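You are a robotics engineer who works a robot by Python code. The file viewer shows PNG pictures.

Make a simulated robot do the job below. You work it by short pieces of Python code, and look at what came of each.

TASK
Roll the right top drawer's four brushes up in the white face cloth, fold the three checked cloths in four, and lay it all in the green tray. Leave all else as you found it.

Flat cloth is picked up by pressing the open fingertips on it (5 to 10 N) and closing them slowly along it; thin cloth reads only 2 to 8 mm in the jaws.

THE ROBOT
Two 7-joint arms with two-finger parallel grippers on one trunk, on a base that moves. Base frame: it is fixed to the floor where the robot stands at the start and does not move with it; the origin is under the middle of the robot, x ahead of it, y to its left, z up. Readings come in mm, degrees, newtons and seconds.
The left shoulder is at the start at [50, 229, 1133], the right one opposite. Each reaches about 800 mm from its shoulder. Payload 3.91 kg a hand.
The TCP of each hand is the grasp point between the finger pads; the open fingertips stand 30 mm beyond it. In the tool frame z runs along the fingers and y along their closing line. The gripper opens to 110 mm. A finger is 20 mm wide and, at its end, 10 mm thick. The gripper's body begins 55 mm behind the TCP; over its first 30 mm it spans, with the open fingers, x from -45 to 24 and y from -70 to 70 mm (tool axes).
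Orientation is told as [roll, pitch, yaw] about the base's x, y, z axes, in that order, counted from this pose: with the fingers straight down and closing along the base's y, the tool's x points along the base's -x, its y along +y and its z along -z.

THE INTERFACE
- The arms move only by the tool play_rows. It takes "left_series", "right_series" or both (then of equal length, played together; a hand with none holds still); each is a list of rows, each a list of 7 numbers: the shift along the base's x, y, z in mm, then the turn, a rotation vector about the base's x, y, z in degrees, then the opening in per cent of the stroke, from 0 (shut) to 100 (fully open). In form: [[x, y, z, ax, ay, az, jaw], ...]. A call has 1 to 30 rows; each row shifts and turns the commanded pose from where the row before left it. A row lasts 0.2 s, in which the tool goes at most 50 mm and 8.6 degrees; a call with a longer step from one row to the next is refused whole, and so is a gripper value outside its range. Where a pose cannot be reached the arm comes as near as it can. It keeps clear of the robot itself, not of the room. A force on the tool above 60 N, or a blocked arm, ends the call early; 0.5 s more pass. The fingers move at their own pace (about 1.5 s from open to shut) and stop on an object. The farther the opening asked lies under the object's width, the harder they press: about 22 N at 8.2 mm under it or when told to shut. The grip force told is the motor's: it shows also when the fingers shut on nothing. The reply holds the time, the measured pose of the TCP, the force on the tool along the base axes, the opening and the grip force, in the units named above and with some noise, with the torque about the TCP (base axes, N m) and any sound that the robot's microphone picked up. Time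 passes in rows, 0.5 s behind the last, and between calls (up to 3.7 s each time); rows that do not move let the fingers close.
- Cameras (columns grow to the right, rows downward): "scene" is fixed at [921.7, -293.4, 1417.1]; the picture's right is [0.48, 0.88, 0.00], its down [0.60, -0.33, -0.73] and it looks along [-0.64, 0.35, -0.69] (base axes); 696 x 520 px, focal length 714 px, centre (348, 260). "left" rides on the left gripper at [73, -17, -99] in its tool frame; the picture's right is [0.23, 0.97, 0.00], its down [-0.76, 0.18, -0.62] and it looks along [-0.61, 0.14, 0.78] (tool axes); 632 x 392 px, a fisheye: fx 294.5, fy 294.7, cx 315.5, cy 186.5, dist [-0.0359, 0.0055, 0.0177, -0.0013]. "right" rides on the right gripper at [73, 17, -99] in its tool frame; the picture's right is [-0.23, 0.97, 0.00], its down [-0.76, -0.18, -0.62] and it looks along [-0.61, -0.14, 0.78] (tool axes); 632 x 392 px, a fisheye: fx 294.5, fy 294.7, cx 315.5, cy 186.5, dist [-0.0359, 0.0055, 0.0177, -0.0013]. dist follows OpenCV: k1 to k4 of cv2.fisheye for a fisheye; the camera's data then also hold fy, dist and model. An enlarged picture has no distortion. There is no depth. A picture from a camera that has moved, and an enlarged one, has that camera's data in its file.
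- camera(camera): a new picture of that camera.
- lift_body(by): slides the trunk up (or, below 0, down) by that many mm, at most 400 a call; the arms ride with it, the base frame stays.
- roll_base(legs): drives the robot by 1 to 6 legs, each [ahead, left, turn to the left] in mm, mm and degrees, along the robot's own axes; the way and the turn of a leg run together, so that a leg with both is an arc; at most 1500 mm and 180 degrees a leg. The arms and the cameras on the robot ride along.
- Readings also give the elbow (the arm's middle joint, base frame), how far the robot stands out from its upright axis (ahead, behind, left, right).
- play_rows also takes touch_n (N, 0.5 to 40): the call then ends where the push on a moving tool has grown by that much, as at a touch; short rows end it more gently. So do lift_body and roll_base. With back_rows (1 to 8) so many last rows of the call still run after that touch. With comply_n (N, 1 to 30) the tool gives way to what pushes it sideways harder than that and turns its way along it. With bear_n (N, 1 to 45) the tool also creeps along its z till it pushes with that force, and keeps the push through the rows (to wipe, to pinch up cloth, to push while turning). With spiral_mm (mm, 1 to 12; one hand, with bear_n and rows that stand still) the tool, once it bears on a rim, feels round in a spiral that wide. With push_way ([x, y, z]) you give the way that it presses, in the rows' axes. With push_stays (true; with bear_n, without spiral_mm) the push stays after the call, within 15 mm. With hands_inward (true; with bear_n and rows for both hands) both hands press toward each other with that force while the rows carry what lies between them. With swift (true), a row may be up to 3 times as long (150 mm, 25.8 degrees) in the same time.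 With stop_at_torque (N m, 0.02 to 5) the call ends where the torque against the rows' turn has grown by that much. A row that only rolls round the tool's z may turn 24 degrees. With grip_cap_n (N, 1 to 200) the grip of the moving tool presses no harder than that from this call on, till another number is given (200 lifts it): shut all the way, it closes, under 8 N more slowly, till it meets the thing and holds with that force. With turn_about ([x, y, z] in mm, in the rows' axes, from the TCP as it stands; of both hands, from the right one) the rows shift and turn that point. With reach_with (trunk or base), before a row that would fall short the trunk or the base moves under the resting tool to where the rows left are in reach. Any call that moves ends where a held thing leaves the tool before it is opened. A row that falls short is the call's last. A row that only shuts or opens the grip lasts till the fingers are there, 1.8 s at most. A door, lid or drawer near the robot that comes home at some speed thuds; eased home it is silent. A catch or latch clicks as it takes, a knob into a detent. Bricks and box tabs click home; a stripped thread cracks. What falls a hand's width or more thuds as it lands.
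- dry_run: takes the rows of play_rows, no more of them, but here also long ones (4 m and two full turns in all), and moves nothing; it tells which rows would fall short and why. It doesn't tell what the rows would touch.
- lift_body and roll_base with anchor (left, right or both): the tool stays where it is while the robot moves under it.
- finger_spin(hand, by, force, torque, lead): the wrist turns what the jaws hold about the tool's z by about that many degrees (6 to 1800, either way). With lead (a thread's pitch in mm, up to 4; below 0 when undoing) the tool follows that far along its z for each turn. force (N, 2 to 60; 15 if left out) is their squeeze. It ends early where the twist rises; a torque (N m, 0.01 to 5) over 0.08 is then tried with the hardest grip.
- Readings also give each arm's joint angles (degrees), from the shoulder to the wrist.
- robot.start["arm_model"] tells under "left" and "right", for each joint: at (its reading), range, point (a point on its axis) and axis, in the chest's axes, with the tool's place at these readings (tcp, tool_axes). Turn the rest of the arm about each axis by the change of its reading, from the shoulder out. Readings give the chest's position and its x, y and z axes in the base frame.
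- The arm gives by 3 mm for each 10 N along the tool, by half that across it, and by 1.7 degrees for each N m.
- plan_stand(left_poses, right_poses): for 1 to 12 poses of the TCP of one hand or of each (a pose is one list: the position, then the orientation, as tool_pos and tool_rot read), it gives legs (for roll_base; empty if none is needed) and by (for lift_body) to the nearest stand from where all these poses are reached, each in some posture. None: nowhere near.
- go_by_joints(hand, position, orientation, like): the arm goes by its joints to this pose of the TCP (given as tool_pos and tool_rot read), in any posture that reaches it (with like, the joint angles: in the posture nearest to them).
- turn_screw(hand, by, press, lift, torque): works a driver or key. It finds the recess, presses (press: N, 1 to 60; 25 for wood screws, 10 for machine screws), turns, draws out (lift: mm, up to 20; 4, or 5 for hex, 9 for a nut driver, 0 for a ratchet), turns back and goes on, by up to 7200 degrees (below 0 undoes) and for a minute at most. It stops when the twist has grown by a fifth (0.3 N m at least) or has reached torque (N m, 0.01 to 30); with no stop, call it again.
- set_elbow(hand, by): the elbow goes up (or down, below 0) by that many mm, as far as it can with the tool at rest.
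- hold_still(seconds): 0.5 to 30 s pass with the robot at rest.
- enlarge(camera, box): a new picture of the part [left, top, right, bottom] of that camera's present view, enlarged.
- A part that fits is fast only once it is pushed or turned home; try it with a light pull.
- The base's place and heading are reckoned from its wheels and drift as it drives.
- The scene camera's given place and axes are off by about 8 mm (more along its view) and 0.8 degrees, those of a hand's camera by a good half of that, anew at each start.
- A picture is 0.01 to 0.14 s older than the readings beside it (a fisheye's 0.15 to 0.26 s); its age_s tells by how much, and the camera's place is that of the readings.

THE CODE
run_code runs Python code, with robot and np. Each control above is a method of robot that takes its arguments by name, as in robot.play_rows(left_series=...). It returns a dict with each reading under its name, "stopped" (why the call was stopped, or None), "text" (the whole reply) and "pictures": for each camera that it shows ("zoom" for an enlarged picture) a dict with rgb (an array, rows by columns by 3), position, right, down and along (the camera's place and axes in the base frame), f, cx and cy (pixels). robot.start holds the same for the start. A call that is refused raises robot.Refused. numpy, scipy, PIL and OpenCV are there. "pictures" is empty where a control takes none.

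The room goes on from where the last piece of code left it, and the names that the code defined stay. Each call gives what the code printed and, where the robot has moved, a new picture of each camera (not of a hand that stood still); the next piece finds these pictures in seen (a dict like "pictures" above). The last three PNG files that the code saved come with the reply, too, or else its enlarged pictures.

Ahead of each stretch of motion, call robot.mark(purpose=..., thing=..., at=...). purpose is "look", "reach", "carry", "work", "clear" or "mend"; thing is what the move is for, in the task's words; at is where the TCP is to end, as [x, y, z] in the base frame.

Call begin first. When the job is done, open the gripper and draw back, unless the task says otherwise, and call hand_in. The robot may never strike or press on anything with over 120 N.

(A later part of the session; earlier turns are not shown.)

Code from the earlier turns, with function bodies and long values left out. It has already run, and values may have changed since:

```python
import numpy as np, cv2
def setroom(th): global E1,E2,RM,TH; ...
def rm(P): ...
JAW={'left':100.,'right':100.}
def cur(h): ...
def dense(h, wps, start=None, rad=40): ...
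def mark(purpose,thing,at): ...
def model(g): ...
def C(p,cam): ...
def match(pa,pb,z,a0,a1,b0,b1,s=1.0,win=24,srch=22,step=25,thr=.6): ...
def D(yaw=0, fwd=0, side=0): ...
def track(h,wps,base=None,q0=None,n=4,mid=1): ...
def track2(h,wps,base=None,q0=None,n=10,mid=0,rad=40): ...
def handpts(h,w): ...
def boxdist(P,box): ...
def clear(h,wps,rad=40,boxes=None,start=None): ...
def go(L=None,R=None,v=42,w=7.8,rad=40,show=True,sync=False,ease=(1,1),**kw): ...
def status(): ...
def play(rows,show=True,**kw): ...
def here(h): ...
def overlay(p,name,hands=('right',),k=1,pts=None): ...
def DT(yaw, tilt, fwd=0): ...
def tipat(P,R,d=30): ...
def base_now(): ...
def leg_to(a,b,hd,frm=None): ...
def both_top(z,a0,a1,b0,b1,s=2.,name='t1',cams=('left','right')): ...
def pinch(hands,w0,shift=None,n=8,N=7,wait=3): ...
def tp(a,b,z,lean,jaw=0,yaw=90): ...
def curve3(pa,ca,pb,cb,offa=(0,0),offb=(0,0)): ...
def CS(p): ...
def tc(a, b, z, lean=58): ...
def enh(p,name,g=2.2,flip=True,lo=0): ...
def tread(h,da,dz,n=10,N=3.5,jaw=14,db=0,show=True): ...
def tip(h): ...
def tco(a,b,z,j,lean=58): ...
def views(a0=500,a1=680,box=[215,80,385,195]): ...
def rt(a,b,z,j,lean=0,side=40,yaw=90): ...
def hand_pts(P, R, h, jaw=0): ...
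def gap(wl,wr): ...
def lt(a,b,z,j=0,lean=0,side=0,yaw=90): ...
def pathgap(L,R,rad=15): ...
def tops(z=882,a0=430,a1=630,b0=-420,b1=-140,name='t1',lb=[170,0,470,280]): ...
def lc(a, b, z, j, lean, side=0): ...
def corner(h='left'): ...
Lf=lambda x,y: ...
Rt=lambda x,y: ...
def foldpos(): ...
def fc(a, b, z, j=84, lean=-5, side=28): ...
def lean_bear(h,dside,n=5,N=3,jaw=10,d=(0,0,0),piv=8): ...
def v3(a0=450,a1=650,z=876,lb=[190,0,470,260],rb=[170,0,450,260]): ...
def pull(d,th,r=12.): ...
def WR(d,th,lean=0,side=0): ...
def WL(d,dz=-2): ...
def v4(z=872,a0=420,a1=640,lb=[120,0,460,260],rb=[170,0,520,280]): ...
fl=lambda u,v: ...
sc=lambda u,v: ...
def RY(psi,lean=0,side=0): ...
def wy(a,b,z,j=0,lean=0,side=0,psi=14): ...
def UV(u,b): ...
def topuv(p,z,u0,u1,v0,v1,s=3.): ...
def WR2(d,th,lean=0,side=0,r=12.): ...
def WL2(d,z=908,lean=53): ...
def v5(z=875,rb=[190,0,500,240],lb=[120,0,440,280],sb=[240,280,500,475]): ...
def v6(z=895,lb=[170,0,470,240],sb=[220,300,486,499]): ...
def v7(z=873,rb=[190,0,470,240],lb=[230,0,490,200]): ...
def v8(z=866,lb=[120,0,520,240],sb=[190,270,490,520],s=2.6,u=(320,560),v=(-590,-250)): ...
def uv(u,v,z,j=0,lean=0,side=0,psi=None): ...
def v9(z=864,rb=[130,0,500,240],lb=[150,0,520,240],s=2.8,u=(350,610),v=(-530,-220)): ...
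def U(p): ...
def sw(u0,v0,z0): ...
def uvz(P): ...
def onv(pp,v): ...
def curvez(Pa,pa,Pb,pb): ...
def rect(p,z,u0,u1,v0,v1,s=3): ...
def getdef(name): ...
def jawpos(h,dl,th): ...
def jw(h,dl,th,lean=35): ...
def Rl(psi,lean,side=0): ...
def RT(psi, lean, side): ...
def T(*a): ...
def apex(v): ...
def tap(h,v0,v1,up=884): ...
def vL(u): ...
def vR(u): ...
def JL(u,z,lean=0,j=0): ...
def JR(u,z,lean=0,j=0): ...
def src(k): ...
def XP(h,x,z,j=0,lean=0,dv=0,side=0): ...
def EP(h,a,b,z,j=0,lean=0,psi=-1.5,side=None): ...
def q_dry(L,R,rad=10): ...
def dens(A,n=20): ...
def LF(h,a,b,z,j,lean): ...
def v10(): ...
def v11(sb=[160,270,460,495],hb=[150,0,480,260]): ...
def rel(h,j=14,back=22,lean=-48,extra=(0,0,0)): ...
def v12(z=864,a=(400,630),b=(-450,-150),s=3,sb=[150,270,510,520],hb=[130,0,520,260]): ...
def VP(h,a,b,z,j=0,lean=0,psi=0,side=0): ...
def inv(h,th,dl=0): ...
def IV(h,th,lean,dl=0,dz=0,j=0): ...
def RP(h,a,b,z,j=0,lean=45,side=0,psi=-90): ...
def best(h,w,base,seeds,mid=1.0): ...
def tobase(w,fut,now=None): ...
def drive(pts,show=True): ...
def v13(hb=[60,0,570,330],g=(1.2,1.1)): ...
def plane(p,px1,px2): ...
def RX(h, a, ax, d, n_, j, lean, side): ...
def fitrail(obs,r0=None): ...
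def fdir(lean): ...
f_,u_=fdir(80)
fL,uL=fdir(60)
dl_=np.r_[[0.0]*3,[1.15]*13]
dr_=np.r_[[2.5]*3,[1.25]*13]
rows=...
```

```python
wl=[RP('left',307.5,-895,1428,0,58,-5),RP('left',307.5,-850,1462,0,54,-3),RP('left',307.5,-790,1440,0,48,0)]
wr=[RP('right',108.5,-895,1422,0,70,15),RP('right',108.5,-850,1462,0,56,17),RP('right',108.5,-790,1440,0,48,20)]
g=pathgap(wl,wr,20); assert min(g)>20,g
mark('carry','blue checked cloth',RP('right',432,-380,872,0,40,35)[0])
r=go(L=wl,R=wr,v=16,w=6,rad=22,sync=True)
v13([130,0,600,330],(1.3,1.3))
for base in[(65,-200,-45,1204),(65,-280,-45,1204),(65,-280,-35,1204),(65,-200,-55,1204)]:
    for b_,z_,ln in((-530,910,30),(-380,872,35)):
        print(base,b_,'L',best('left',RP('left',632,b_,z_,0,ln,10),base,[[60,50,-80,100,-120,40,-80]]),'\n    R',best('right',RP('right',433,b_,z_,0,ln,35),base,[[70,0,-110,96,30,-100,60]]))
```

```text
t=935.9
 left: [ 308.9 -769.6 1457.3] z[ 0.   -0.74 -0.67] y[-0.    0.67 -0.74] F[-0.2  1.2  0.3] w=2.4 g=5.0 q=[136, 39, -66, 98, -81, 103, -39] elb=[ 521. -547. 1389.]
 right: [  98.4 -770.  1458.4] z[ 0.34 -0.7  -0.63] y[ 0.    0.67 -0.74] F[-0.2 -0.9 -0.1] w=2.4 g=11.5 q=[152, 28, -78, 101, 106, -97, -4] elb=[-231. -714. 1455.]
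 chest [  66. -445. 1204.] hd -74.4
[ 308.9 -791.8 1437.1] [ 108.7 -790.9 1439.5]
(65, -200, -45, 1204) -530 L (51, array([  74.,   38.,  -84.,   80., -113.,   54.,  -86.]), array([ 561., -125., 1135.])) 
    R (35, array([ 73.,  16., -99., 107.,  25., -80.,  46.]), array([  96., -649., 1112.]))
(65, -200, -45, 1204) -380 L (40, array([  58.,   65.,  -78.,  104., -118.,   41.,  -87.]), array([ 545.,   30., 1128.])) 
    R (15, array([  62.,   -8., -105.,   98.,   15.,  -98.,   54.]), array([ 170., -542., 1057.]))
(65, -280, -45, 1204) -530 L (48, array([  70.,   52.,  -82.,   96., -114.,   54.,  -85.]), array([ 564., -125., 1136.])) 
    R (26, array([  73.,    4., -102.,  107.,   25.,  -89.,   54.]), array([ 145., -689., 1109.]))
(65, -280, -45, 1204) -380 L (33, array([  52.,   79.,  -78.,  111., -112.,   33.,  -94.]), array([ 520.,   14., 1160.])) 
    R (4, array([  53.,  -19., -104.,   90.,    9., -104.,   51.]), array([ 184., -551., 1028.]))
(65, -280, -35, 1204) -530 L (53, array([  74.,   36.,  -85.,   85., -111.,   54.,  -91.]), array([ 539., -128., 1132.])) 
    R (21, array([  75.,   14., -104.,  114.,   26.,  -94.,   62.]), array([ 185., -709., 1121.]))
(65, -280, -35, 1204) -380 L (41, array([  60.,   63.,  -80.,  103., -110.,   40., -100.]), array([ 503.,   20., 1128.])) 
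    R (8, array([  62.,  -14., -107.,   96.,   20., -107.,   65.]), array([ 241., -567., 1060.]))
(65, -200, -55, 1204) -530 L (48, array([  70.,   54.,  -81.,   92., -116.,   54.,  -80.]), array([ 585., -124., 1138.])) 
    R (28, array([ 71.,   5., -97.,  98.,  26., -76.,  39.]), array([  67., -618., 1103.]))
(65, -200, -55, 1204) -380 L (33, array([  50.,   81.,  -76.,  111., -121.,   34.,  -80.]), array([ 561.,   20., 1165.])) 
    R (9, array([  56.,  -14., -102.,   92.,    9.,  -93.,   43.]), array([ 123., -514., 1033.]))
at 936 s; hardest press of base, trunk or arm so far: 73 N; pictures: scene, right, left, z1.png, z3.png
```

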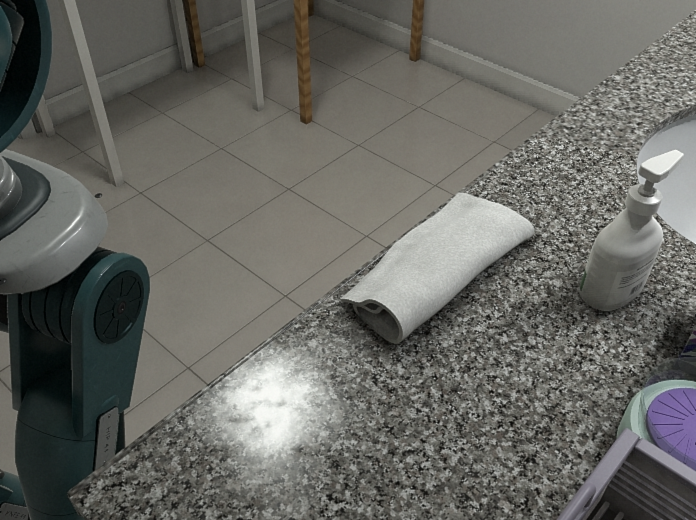

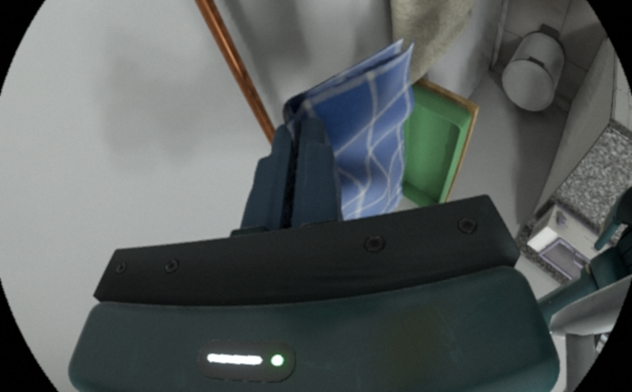

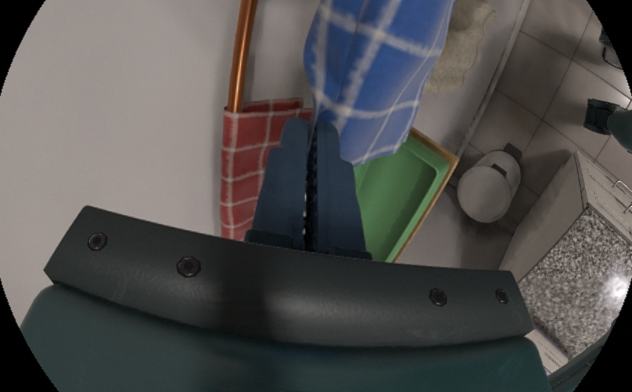

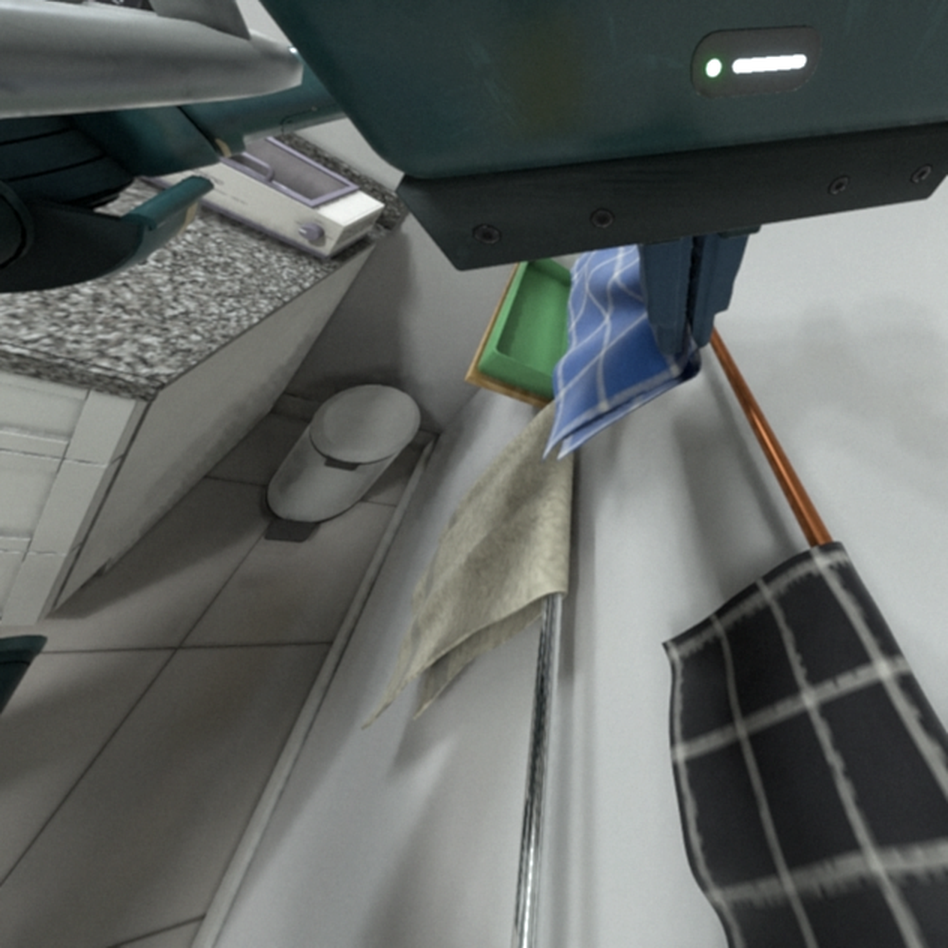

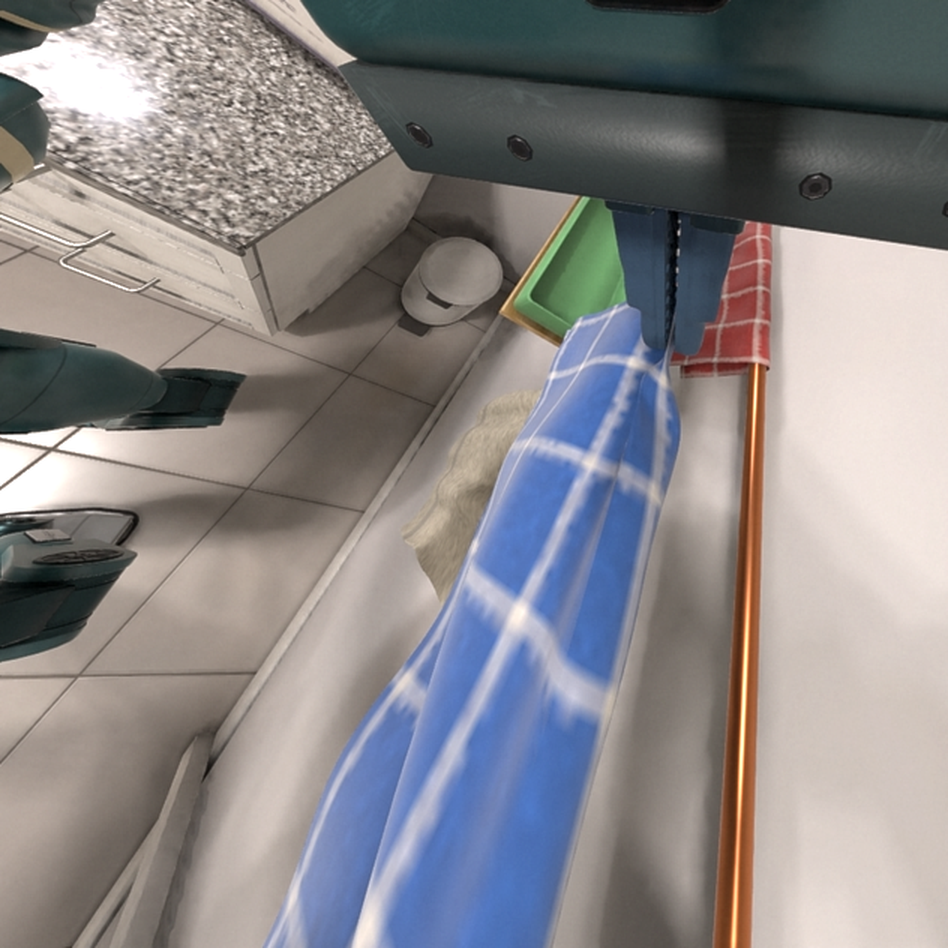

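```python
STL=(62,-200,-45)
r=drive([(50,-320,-60),STL])
def lay1(start_only=False,aL=631,aR=432):
    wl=[RP('left',aL-25,-520,1130,0,36,6),RP('left',aL,-548,965,0,28,10)]
    wr=[RP('right',aR-25,-520,1130,0,36,28),RP('right',aR,-548,965,0,28,33)]
    return wl,wr
wl,wr=lay1()
print(np.round(pathgap(wl,wr,60)),q_dry(wl,wr,60))
def spacing(wl,wr,rad):
    DL=dense('left',wl,rad=rad); DR=dense('right',wr,rad=rad)
    return [round(float(np.linalg.norm(DL[0][i]+30*DL[1][i].as_matrix()[:,2]-DR[0][i]-30*DR[1][i].as_matrix()[:,2])),1) for i in range(0,len(DL[0]),len(DL[0])//10)]
print(spacing(wl,wr,60))
```

```text
t=939.1
 left: [ 431.8 -365.2 1457.2] z[ 0.36 -0.64 -0.67] y[-0.33  0.58 -0.74] F[-0.9  1.2  0.2] w=2.4 g=5.3 q=[136, 39, -66, 98, -81, 103, -39] elb=[ 507.  -66. 1389.]
 right: [ 249.2 -469.  1457.9] z[ 0.64 -0.44 -0.63] y[-0.33  0.59 -0.74] F[ 0.2 -0.7  0. ] w=2.4 g=11.8 q=[152, 28, -78, 101, 106, -97, -4] elb=[ -64. -583. 1455.]
 chest [  61. -202. 1204.] hd -44.9
[90. 88. 86. 84. 83. 83. 83. 84. 86. 88. 90. 90. 90. 90. 90. 90. 90. 90. 90. 90. 90.] (15, 'every row is in reach')
[199.8, 195.3, 193.0, 192.8, 194.9, 198.5, 198.9, 199.0, 199.0, 199.0, 199.0]
at 939 s; hardest press of base, trunk or arm so far: 73 N; pictures: scene, right, left
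```

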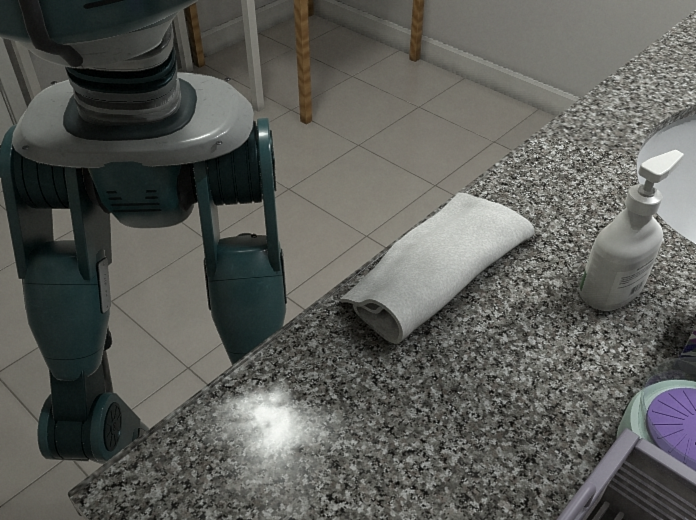

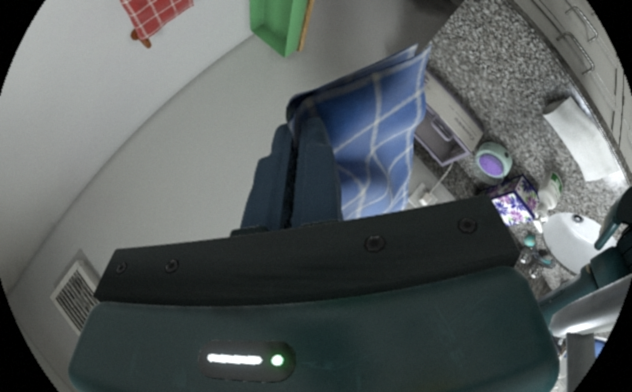

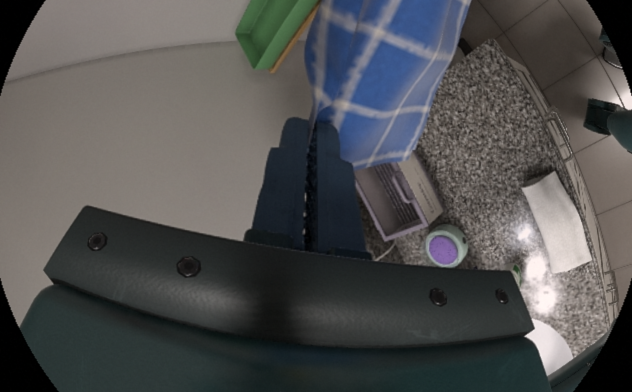

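```python
r=go(L=wl,R=wr,v=42,w=7,rad=60,sync=True)
v13([130,0,600,330],(1.3,1.2))
```

```text
t=944.3
 left: [ 625.8 -534.1  990.7] z[ 0.17 -0.46 -0.87] y[-0.    0.88 -0.47] F[-1.9  1.1  0.4] w=2.4 g=5.7 q=[84, 35, -89, 77, -105, 59, -87] elb=[ 558. -148. 1175.]
 right: [ 415.2 -536.1  987.7] z[ 0.55 -0.4  -0.74] y[-0.    0.88 -0.47] F[ 0.8 -0.7 -0.2] w=2.4 g=11.1 q=[106, 10, -120, 109, 49, -64, 63] elb=[ 121. -639. 1278.]
 chest [  61. -203. 1203.] hd -44.8
[ 631.  -548.   964.6] [ 431.6 -547.9  965.5]
at 945 s; hardest press of base, trunk or arm so far: 73 N; pictures: scene, right, left, z1.png, z3.png
```

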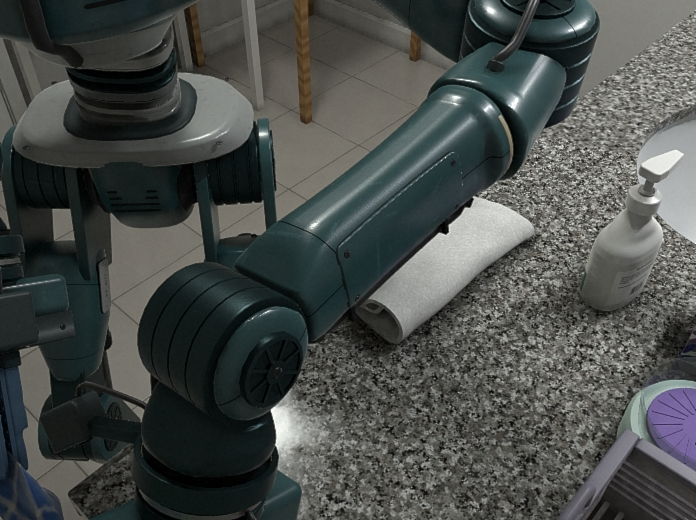

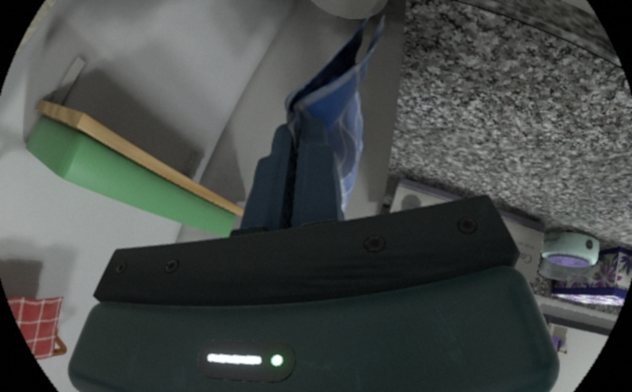

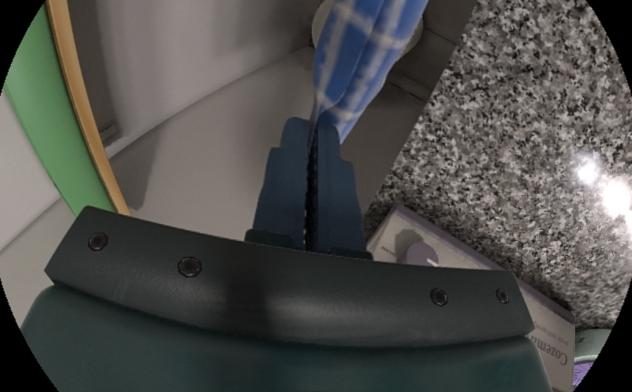

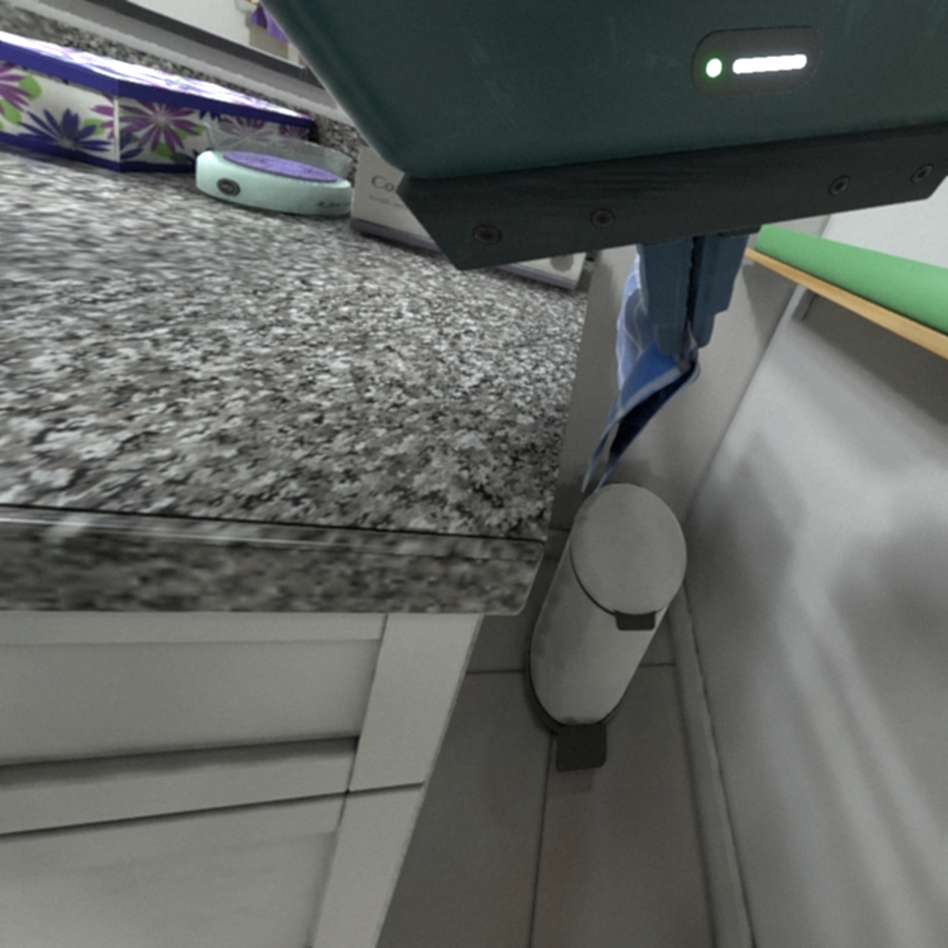

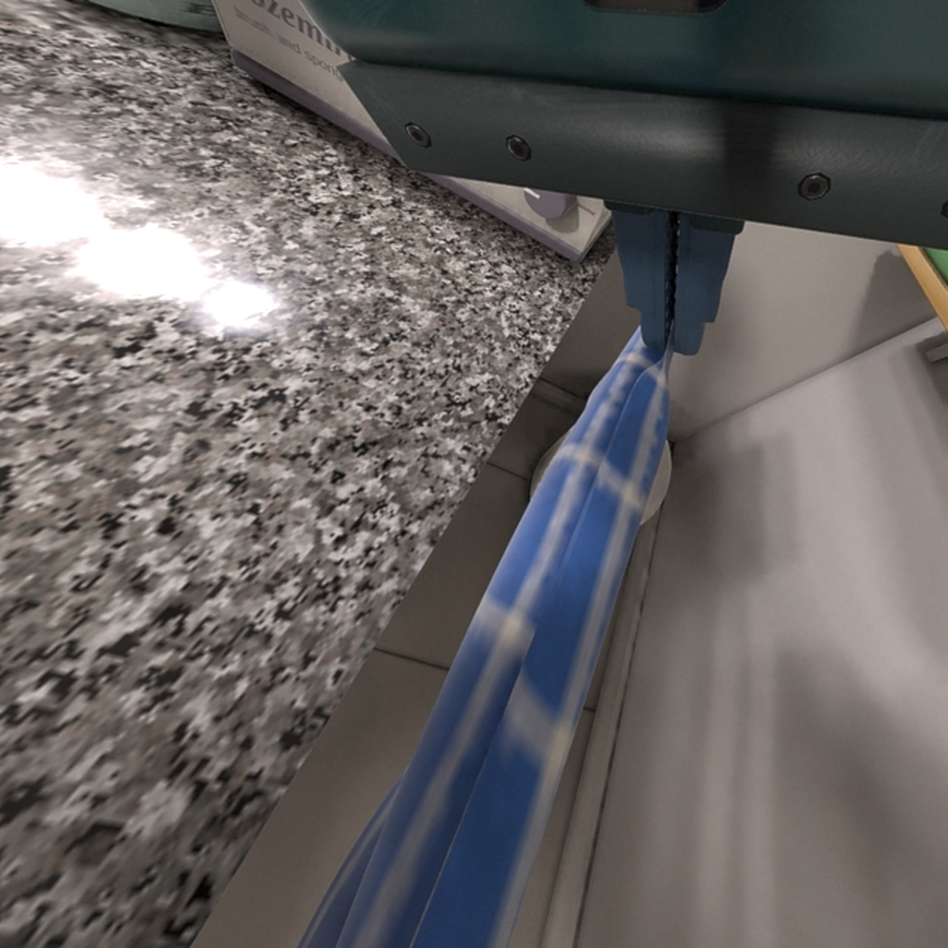

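```python
aL,aR=634,434
wl=[RP('left',aL,-540,908,0,30,10),RP('left',aL,-495,884,0,33,10),RP('left',aL,-378,869,0,38,10)]
wr=[RP('right',aR,-540,908,0,30,33),RP('right',aR,-495,886,0,32,34),RP('right',aR,-378,872,0,34,35)]
g=pathgap(wl,wr,25); assert min(g)>20,g
print(q_dry(wl,wr,25))
r=go(L=wl,R=wr,v=16,w=5,rad=25,sync=True)
v13([130,0,600,330],(1.3,1.2))
```

```text
(8, 'every row is in reach')
t=949.1
 left: [ 628.9 -360.7  892.7] z[ 0.17 -0.6  -0.78] y[ 0.    0.79 -0.61] F[-2.4  1.1  0.5] w=2.4 g=4.9 q=[67, 67, -92, 103, -116, 32, -86] elb=[ 545.   30. 1148.]
 right: [ 416.5 -364.5  892.8] z[ 0.57 -0.45 -0.68] y[ 0.    0.83 -0.55] F[ 1.3 -1.  -0.3] w=2.4 g=11.8 q=[79, -14, -117, 98, 32, -89, 71] elb=[ 206. -538. 1138.]
 chest [  61. -203. 1204.] hd -44.8
[ 634.1 -378.8  869.4] [ 433.7 -378.1  872.3]
at 949 s; hardest press of base, trunk or arm so far: 73 N; pictures: scene, right, left, z1.png, z3.png
```

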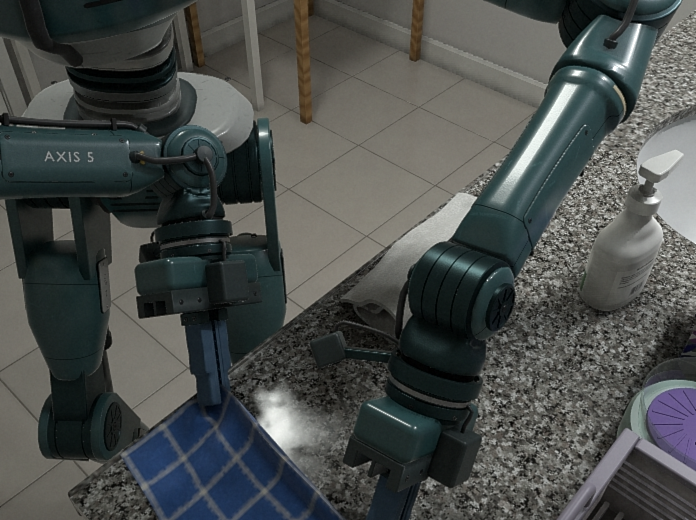

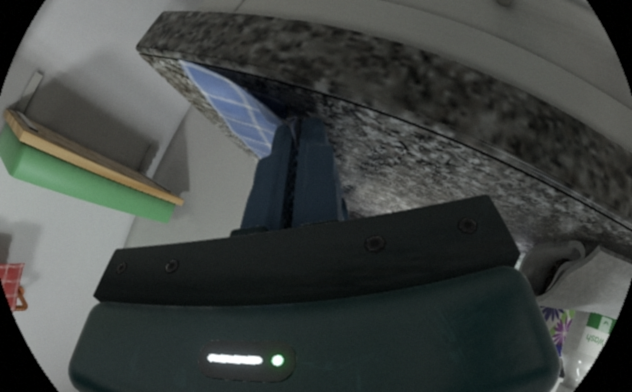

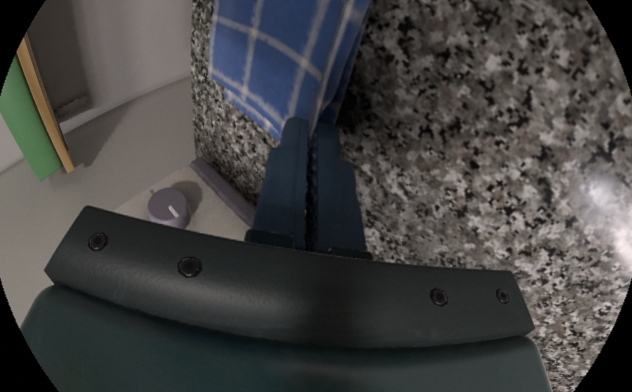

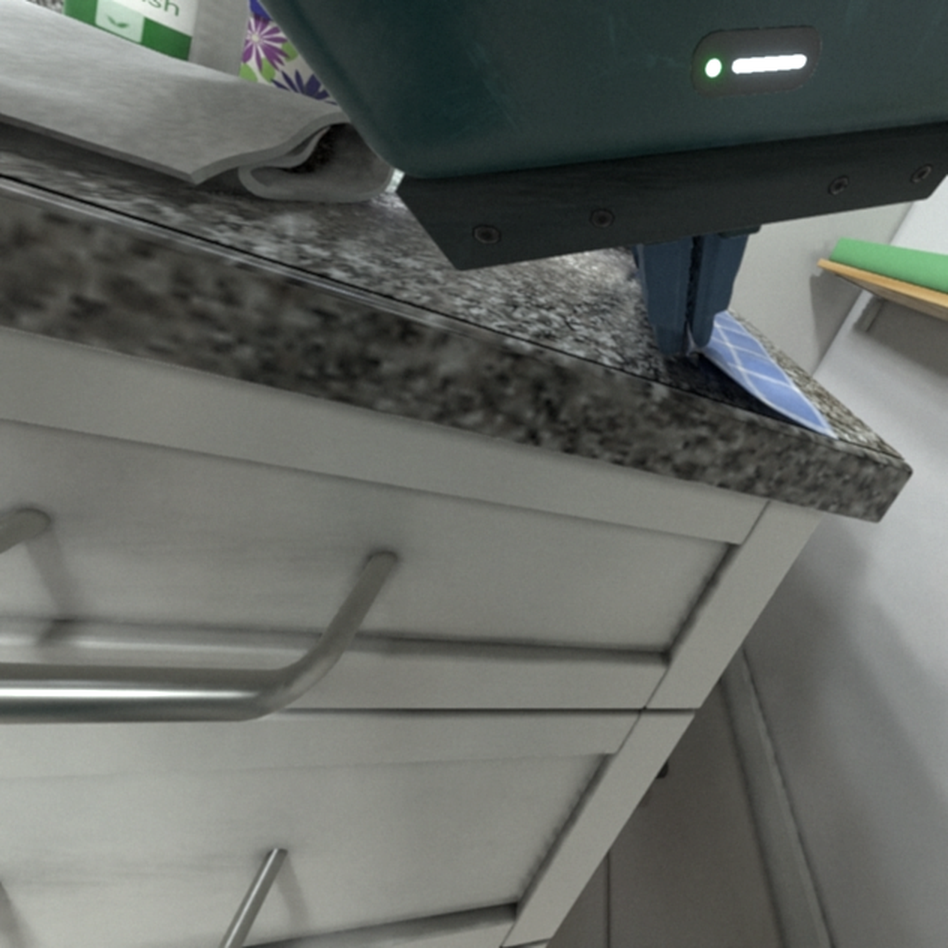

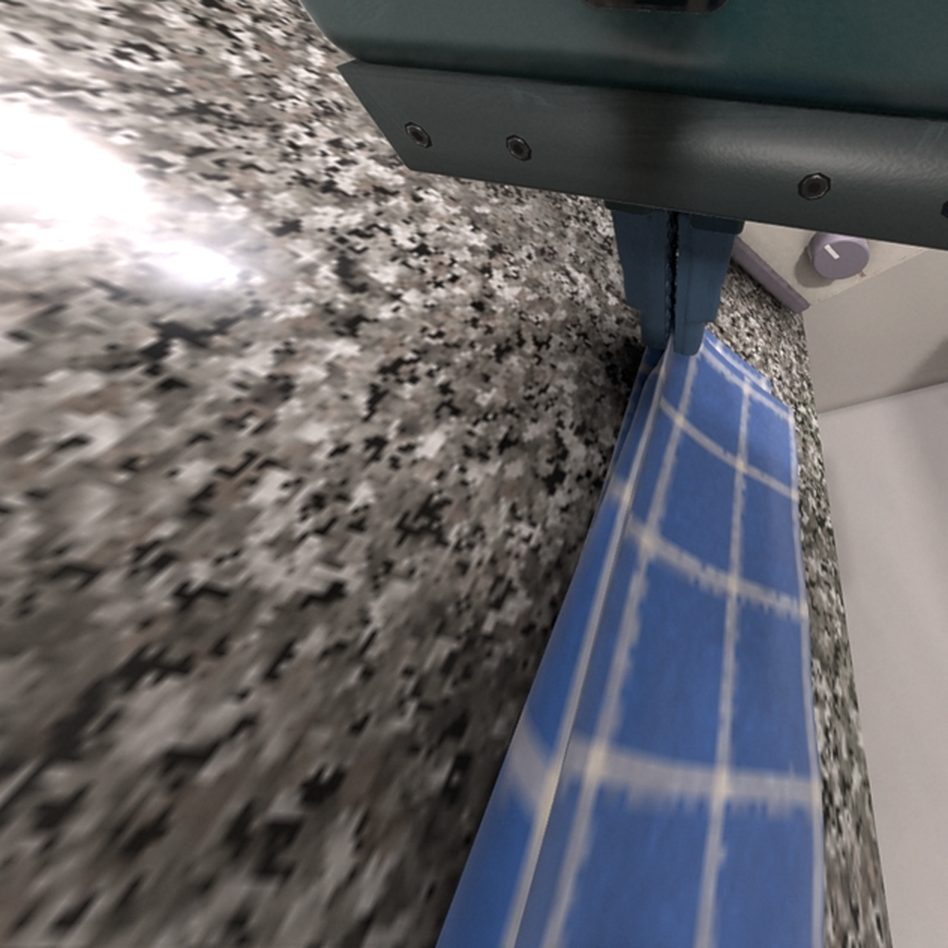

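```python
def letgo(lean,side,j=15,back=16):
    out={}
    for h in lean:
        t=tip(h); f,u=fdir(lean[h]); p1=t+u*(j-2.4)/2; p2=p1-f*back+np.array([0,3,0])
        out[h]=[RP(h,*p1,j,lean[h],side[h]),RP(h,*p2,j,lean[h],side[h])]
    return out
o=letgo({'left':38,'right':34},{'left':10,'right':35})
mark('clear','blue checked cloth',o['right'][1][0])
r=go(L=o['left'][:1],R=o['right'][:1],v=3,sync=True,show=False,grip_cap_n=200)
STF=(63,-345,0)
pL=tobase(VP('left',525,-372,965,24,0,0,-23),STF); pR=tobase(VP('right',525,-470,965,24,0,0,15),STF)
print(pL[0].round(),pR[0].round())
wl=[o['left'][1],RP('left',600,-400,960,24,20,-5,-75),pL]; wr=[o['right'][1],RP('right',390,-430,965,24,18,26,-72),pR]
print(np.round(pathgap(wl,wr,25)),q_dry(wl,wr,25))
```

```text
[ 378. -539.  993.] [ 295. -622.  994.]
[ 94.  94.  94.  94.  94.  94.  94.  96. 100. 104. 107. 111. 114. 116. 109.  94.  82.  70.  60.  51.  43.] (12, 'every row is in reach')
at 951 s; hardest press of base, trunk or arm so far: 73 N; pictures: scene, right, left
```

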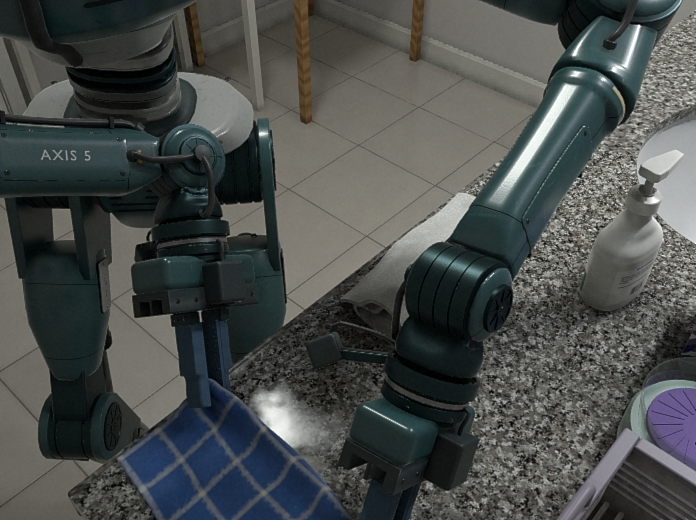

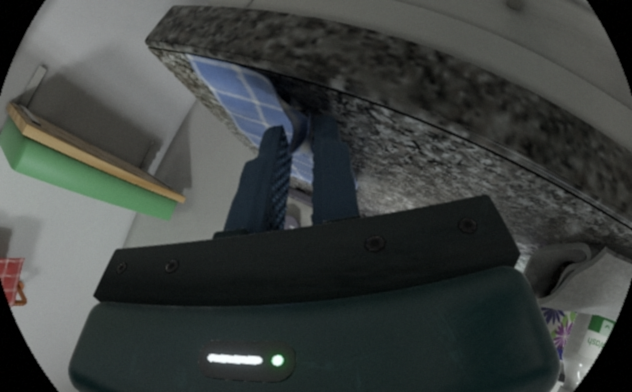

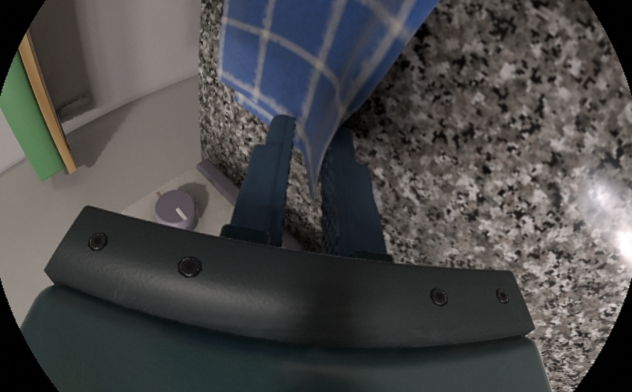

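```python
def off(h,lean,side,d=(0,26,6),j=15):
    t=tip(h)+np.array(d); return RP(h,*t,j,lean,side)
wl=[off('left',38,10),RP('left',615,-350,935,20,26,2,-84),RP('left',530,-450,965,24,12,-10,-65),pL]
wr=[off('right',34,35),RP('right',420,-365,935,20,25,30,-84),RP('right',360,-500,965,24,12,22,-65),pR]
g=pathgap(wl,wr,20); assert min(g)>20,g
r=go(L=wl,R=wr,v=34,w=7.5,rad=20,sync=True,show=False)
mark('reach','blue checked cloth: its middle line',VP('right',533,-465,862,24,0,0,15)[0])
r=drive([STF])
v12(861,a=(390,680),b=(-540,-300),sb=[60,330,360,520])
```

```text
t=956.5
 left: [ 524.  -362.1  993.3] z[ 0.   -0.39 -0.92] y[-1.  0. -0.] F[-1.2  0.2  0.3] w=24.0 g=0.0 q=[82, 24, -86, 94, -90, 70, -22] elb=[ 403.  -13. 1163.]
 right: [ 522.4 -480.   993.7] z[ 0.    0.26 -0.97] y[-1.    0.01 -0.  ] F[-0.  -0.4  0.2] w=24.7 g=0.1 q=[92, 43, -97, 102, 98, -71, -33] elb=[ 350. -774. 1208.]
 chest [  62. -345. 1204.] hd -0.3
[ 524.  -373.7  965.7] [ 522.5 -472.2  964.7]
at 956 s; hardest press of base, trunk or arm so far: 73 N; pictures: scene, right, left, z1.png, z3.png, t1.png
```

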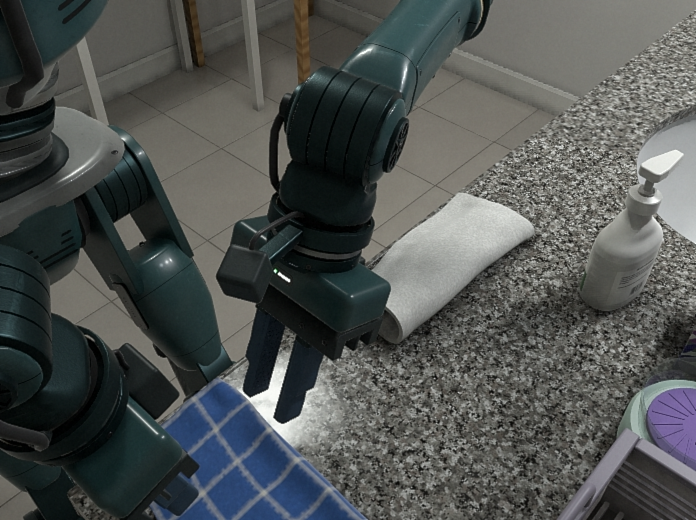

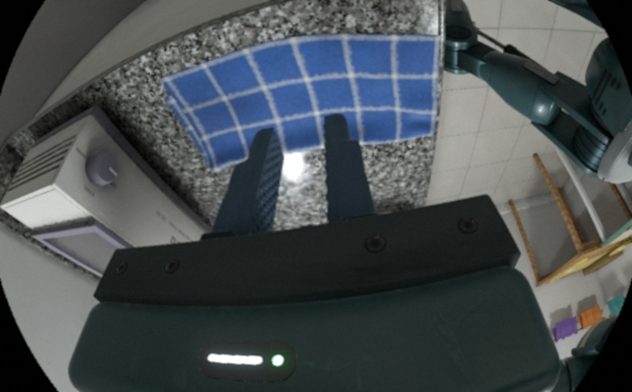

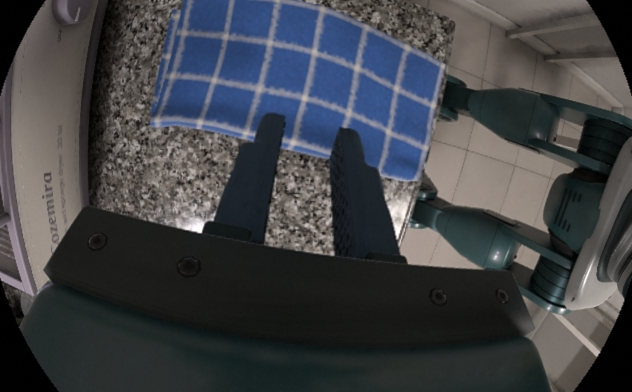

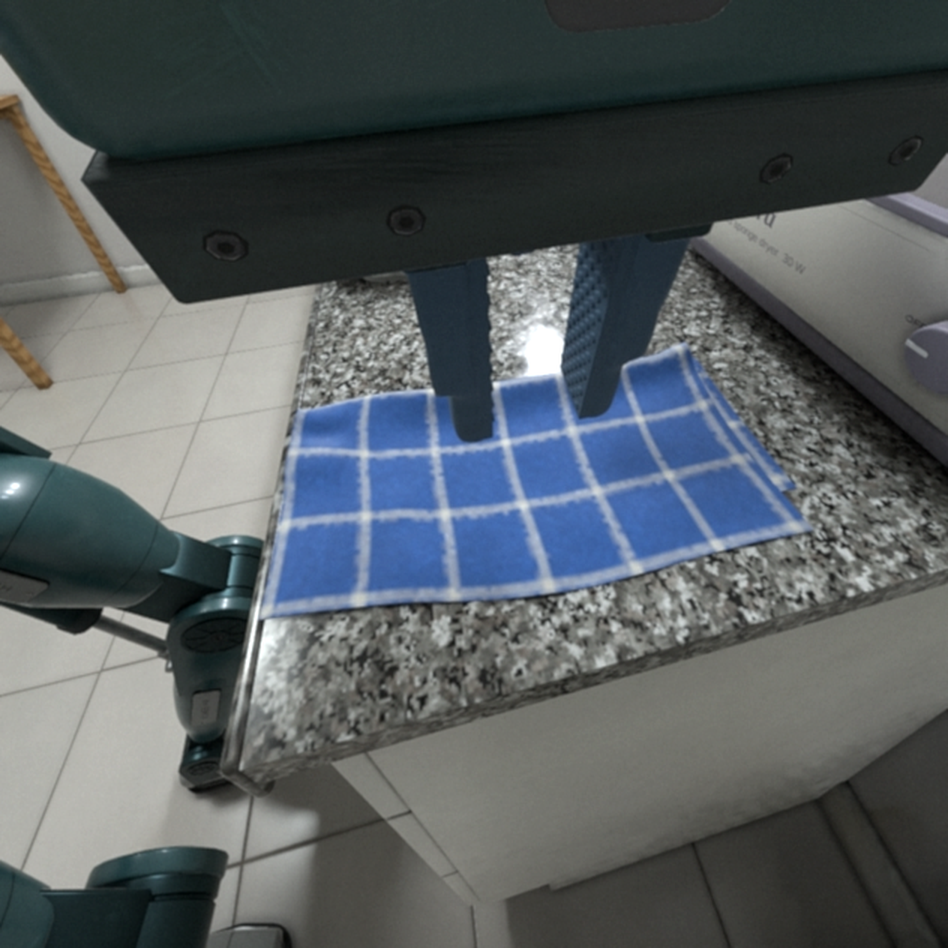

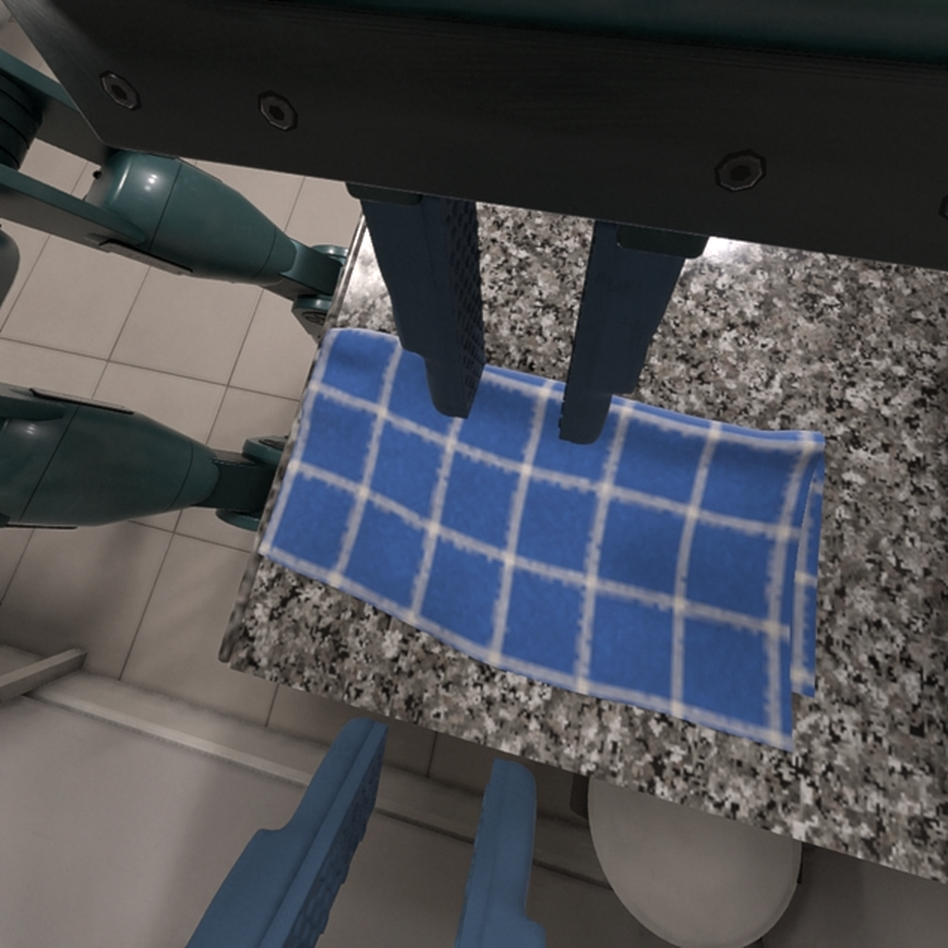

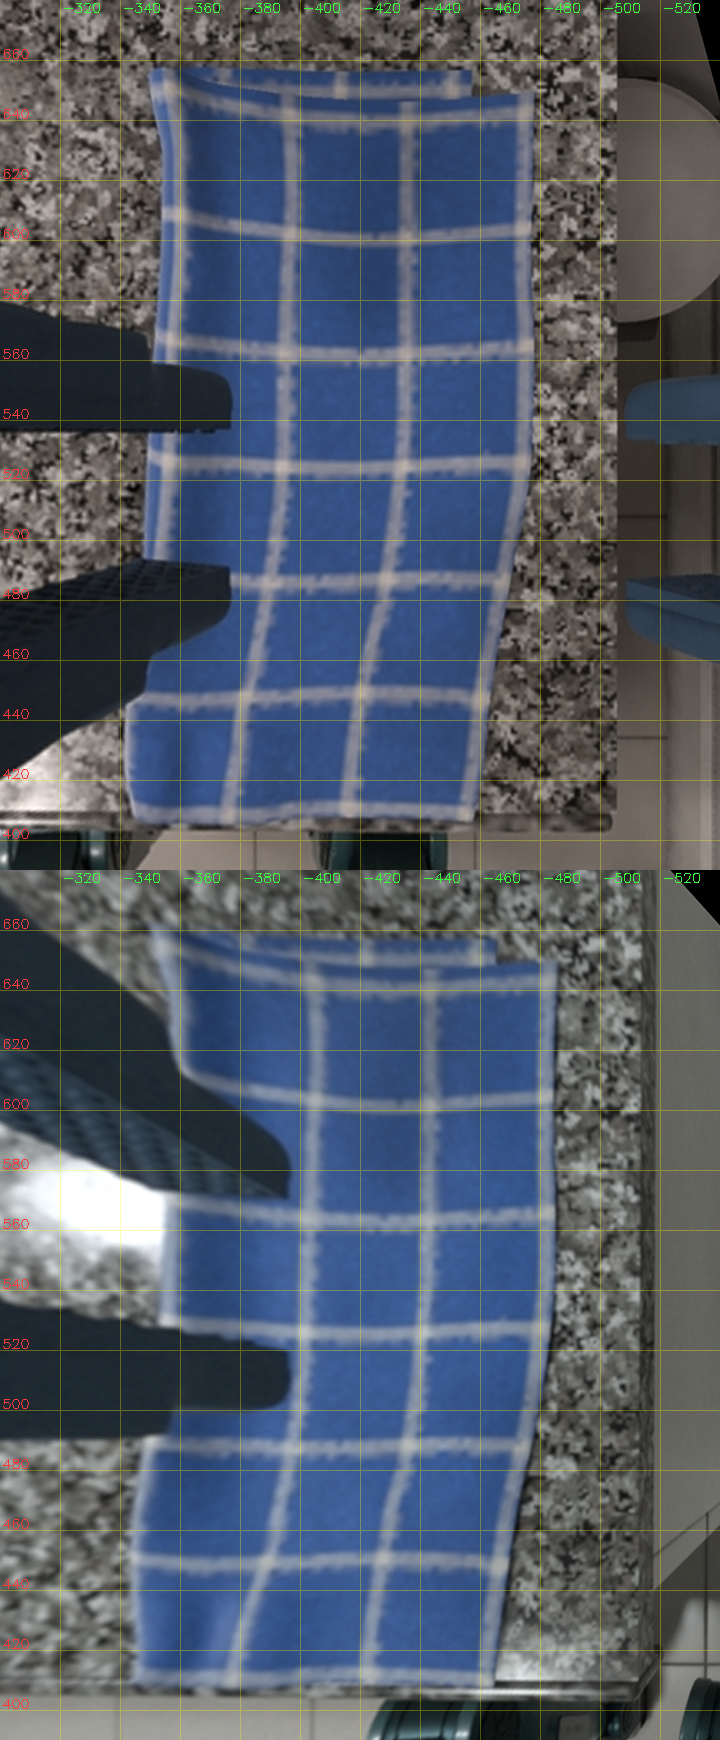

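```python
SL,SR=-26,17
wl=[VP('left',528,-374,905,26,0,0,SL),VP('left',528,-374,867,26,0,0,SL)]
wr=[VP('right',530,-450,905,26,0,0,SR),VP('right',530,-450,867,26,0,0,SR)]
g=pathgap(wl,wr,20); print(np.round(g)); assert min(g)>20,g
r=go(L=wl,R=wr,v=24,rad=20,sync=True)
v13([200,0,440,220],(1.3,1.3))
```

```text
[44. 43. 42. 41. 40. 39. 38. 37. 36. 36. 36. 35. 35. 35. 34. 34. 34. 34. 34. 34. 34.]
t=959.4
 left: [ 527.5 -360.3  893.4] z[ 0.   -0.44 -0.9 ] y[-1.  0. -0.] F[-1.3  0.   0.4] w=24.0 g=0.1 q=[71, 23, -89, 88, -96, 59, -28] elb=[ 390.  -13. 1109.]
 right: [ 530.6 -459.1  895.6] z[-0.    0.29 -0.96] y[-1. -0.  0.] F[ 0.1 -0.4  0.2] w=24.7 g=0.1 q=[81, 38, -100, 95, 91, -60, -35] elb=[ 363. -750. 1160.]
 chest [  62. -345. 1205.] hd -0.3
[ 527.6 -373.5  866.4] [ 530.6 -450.3  866.9]
at 959 s; hardest press of base, trunk or arm so far: 73 N; pictures: scene, right, left, z1.png, z3.png
```

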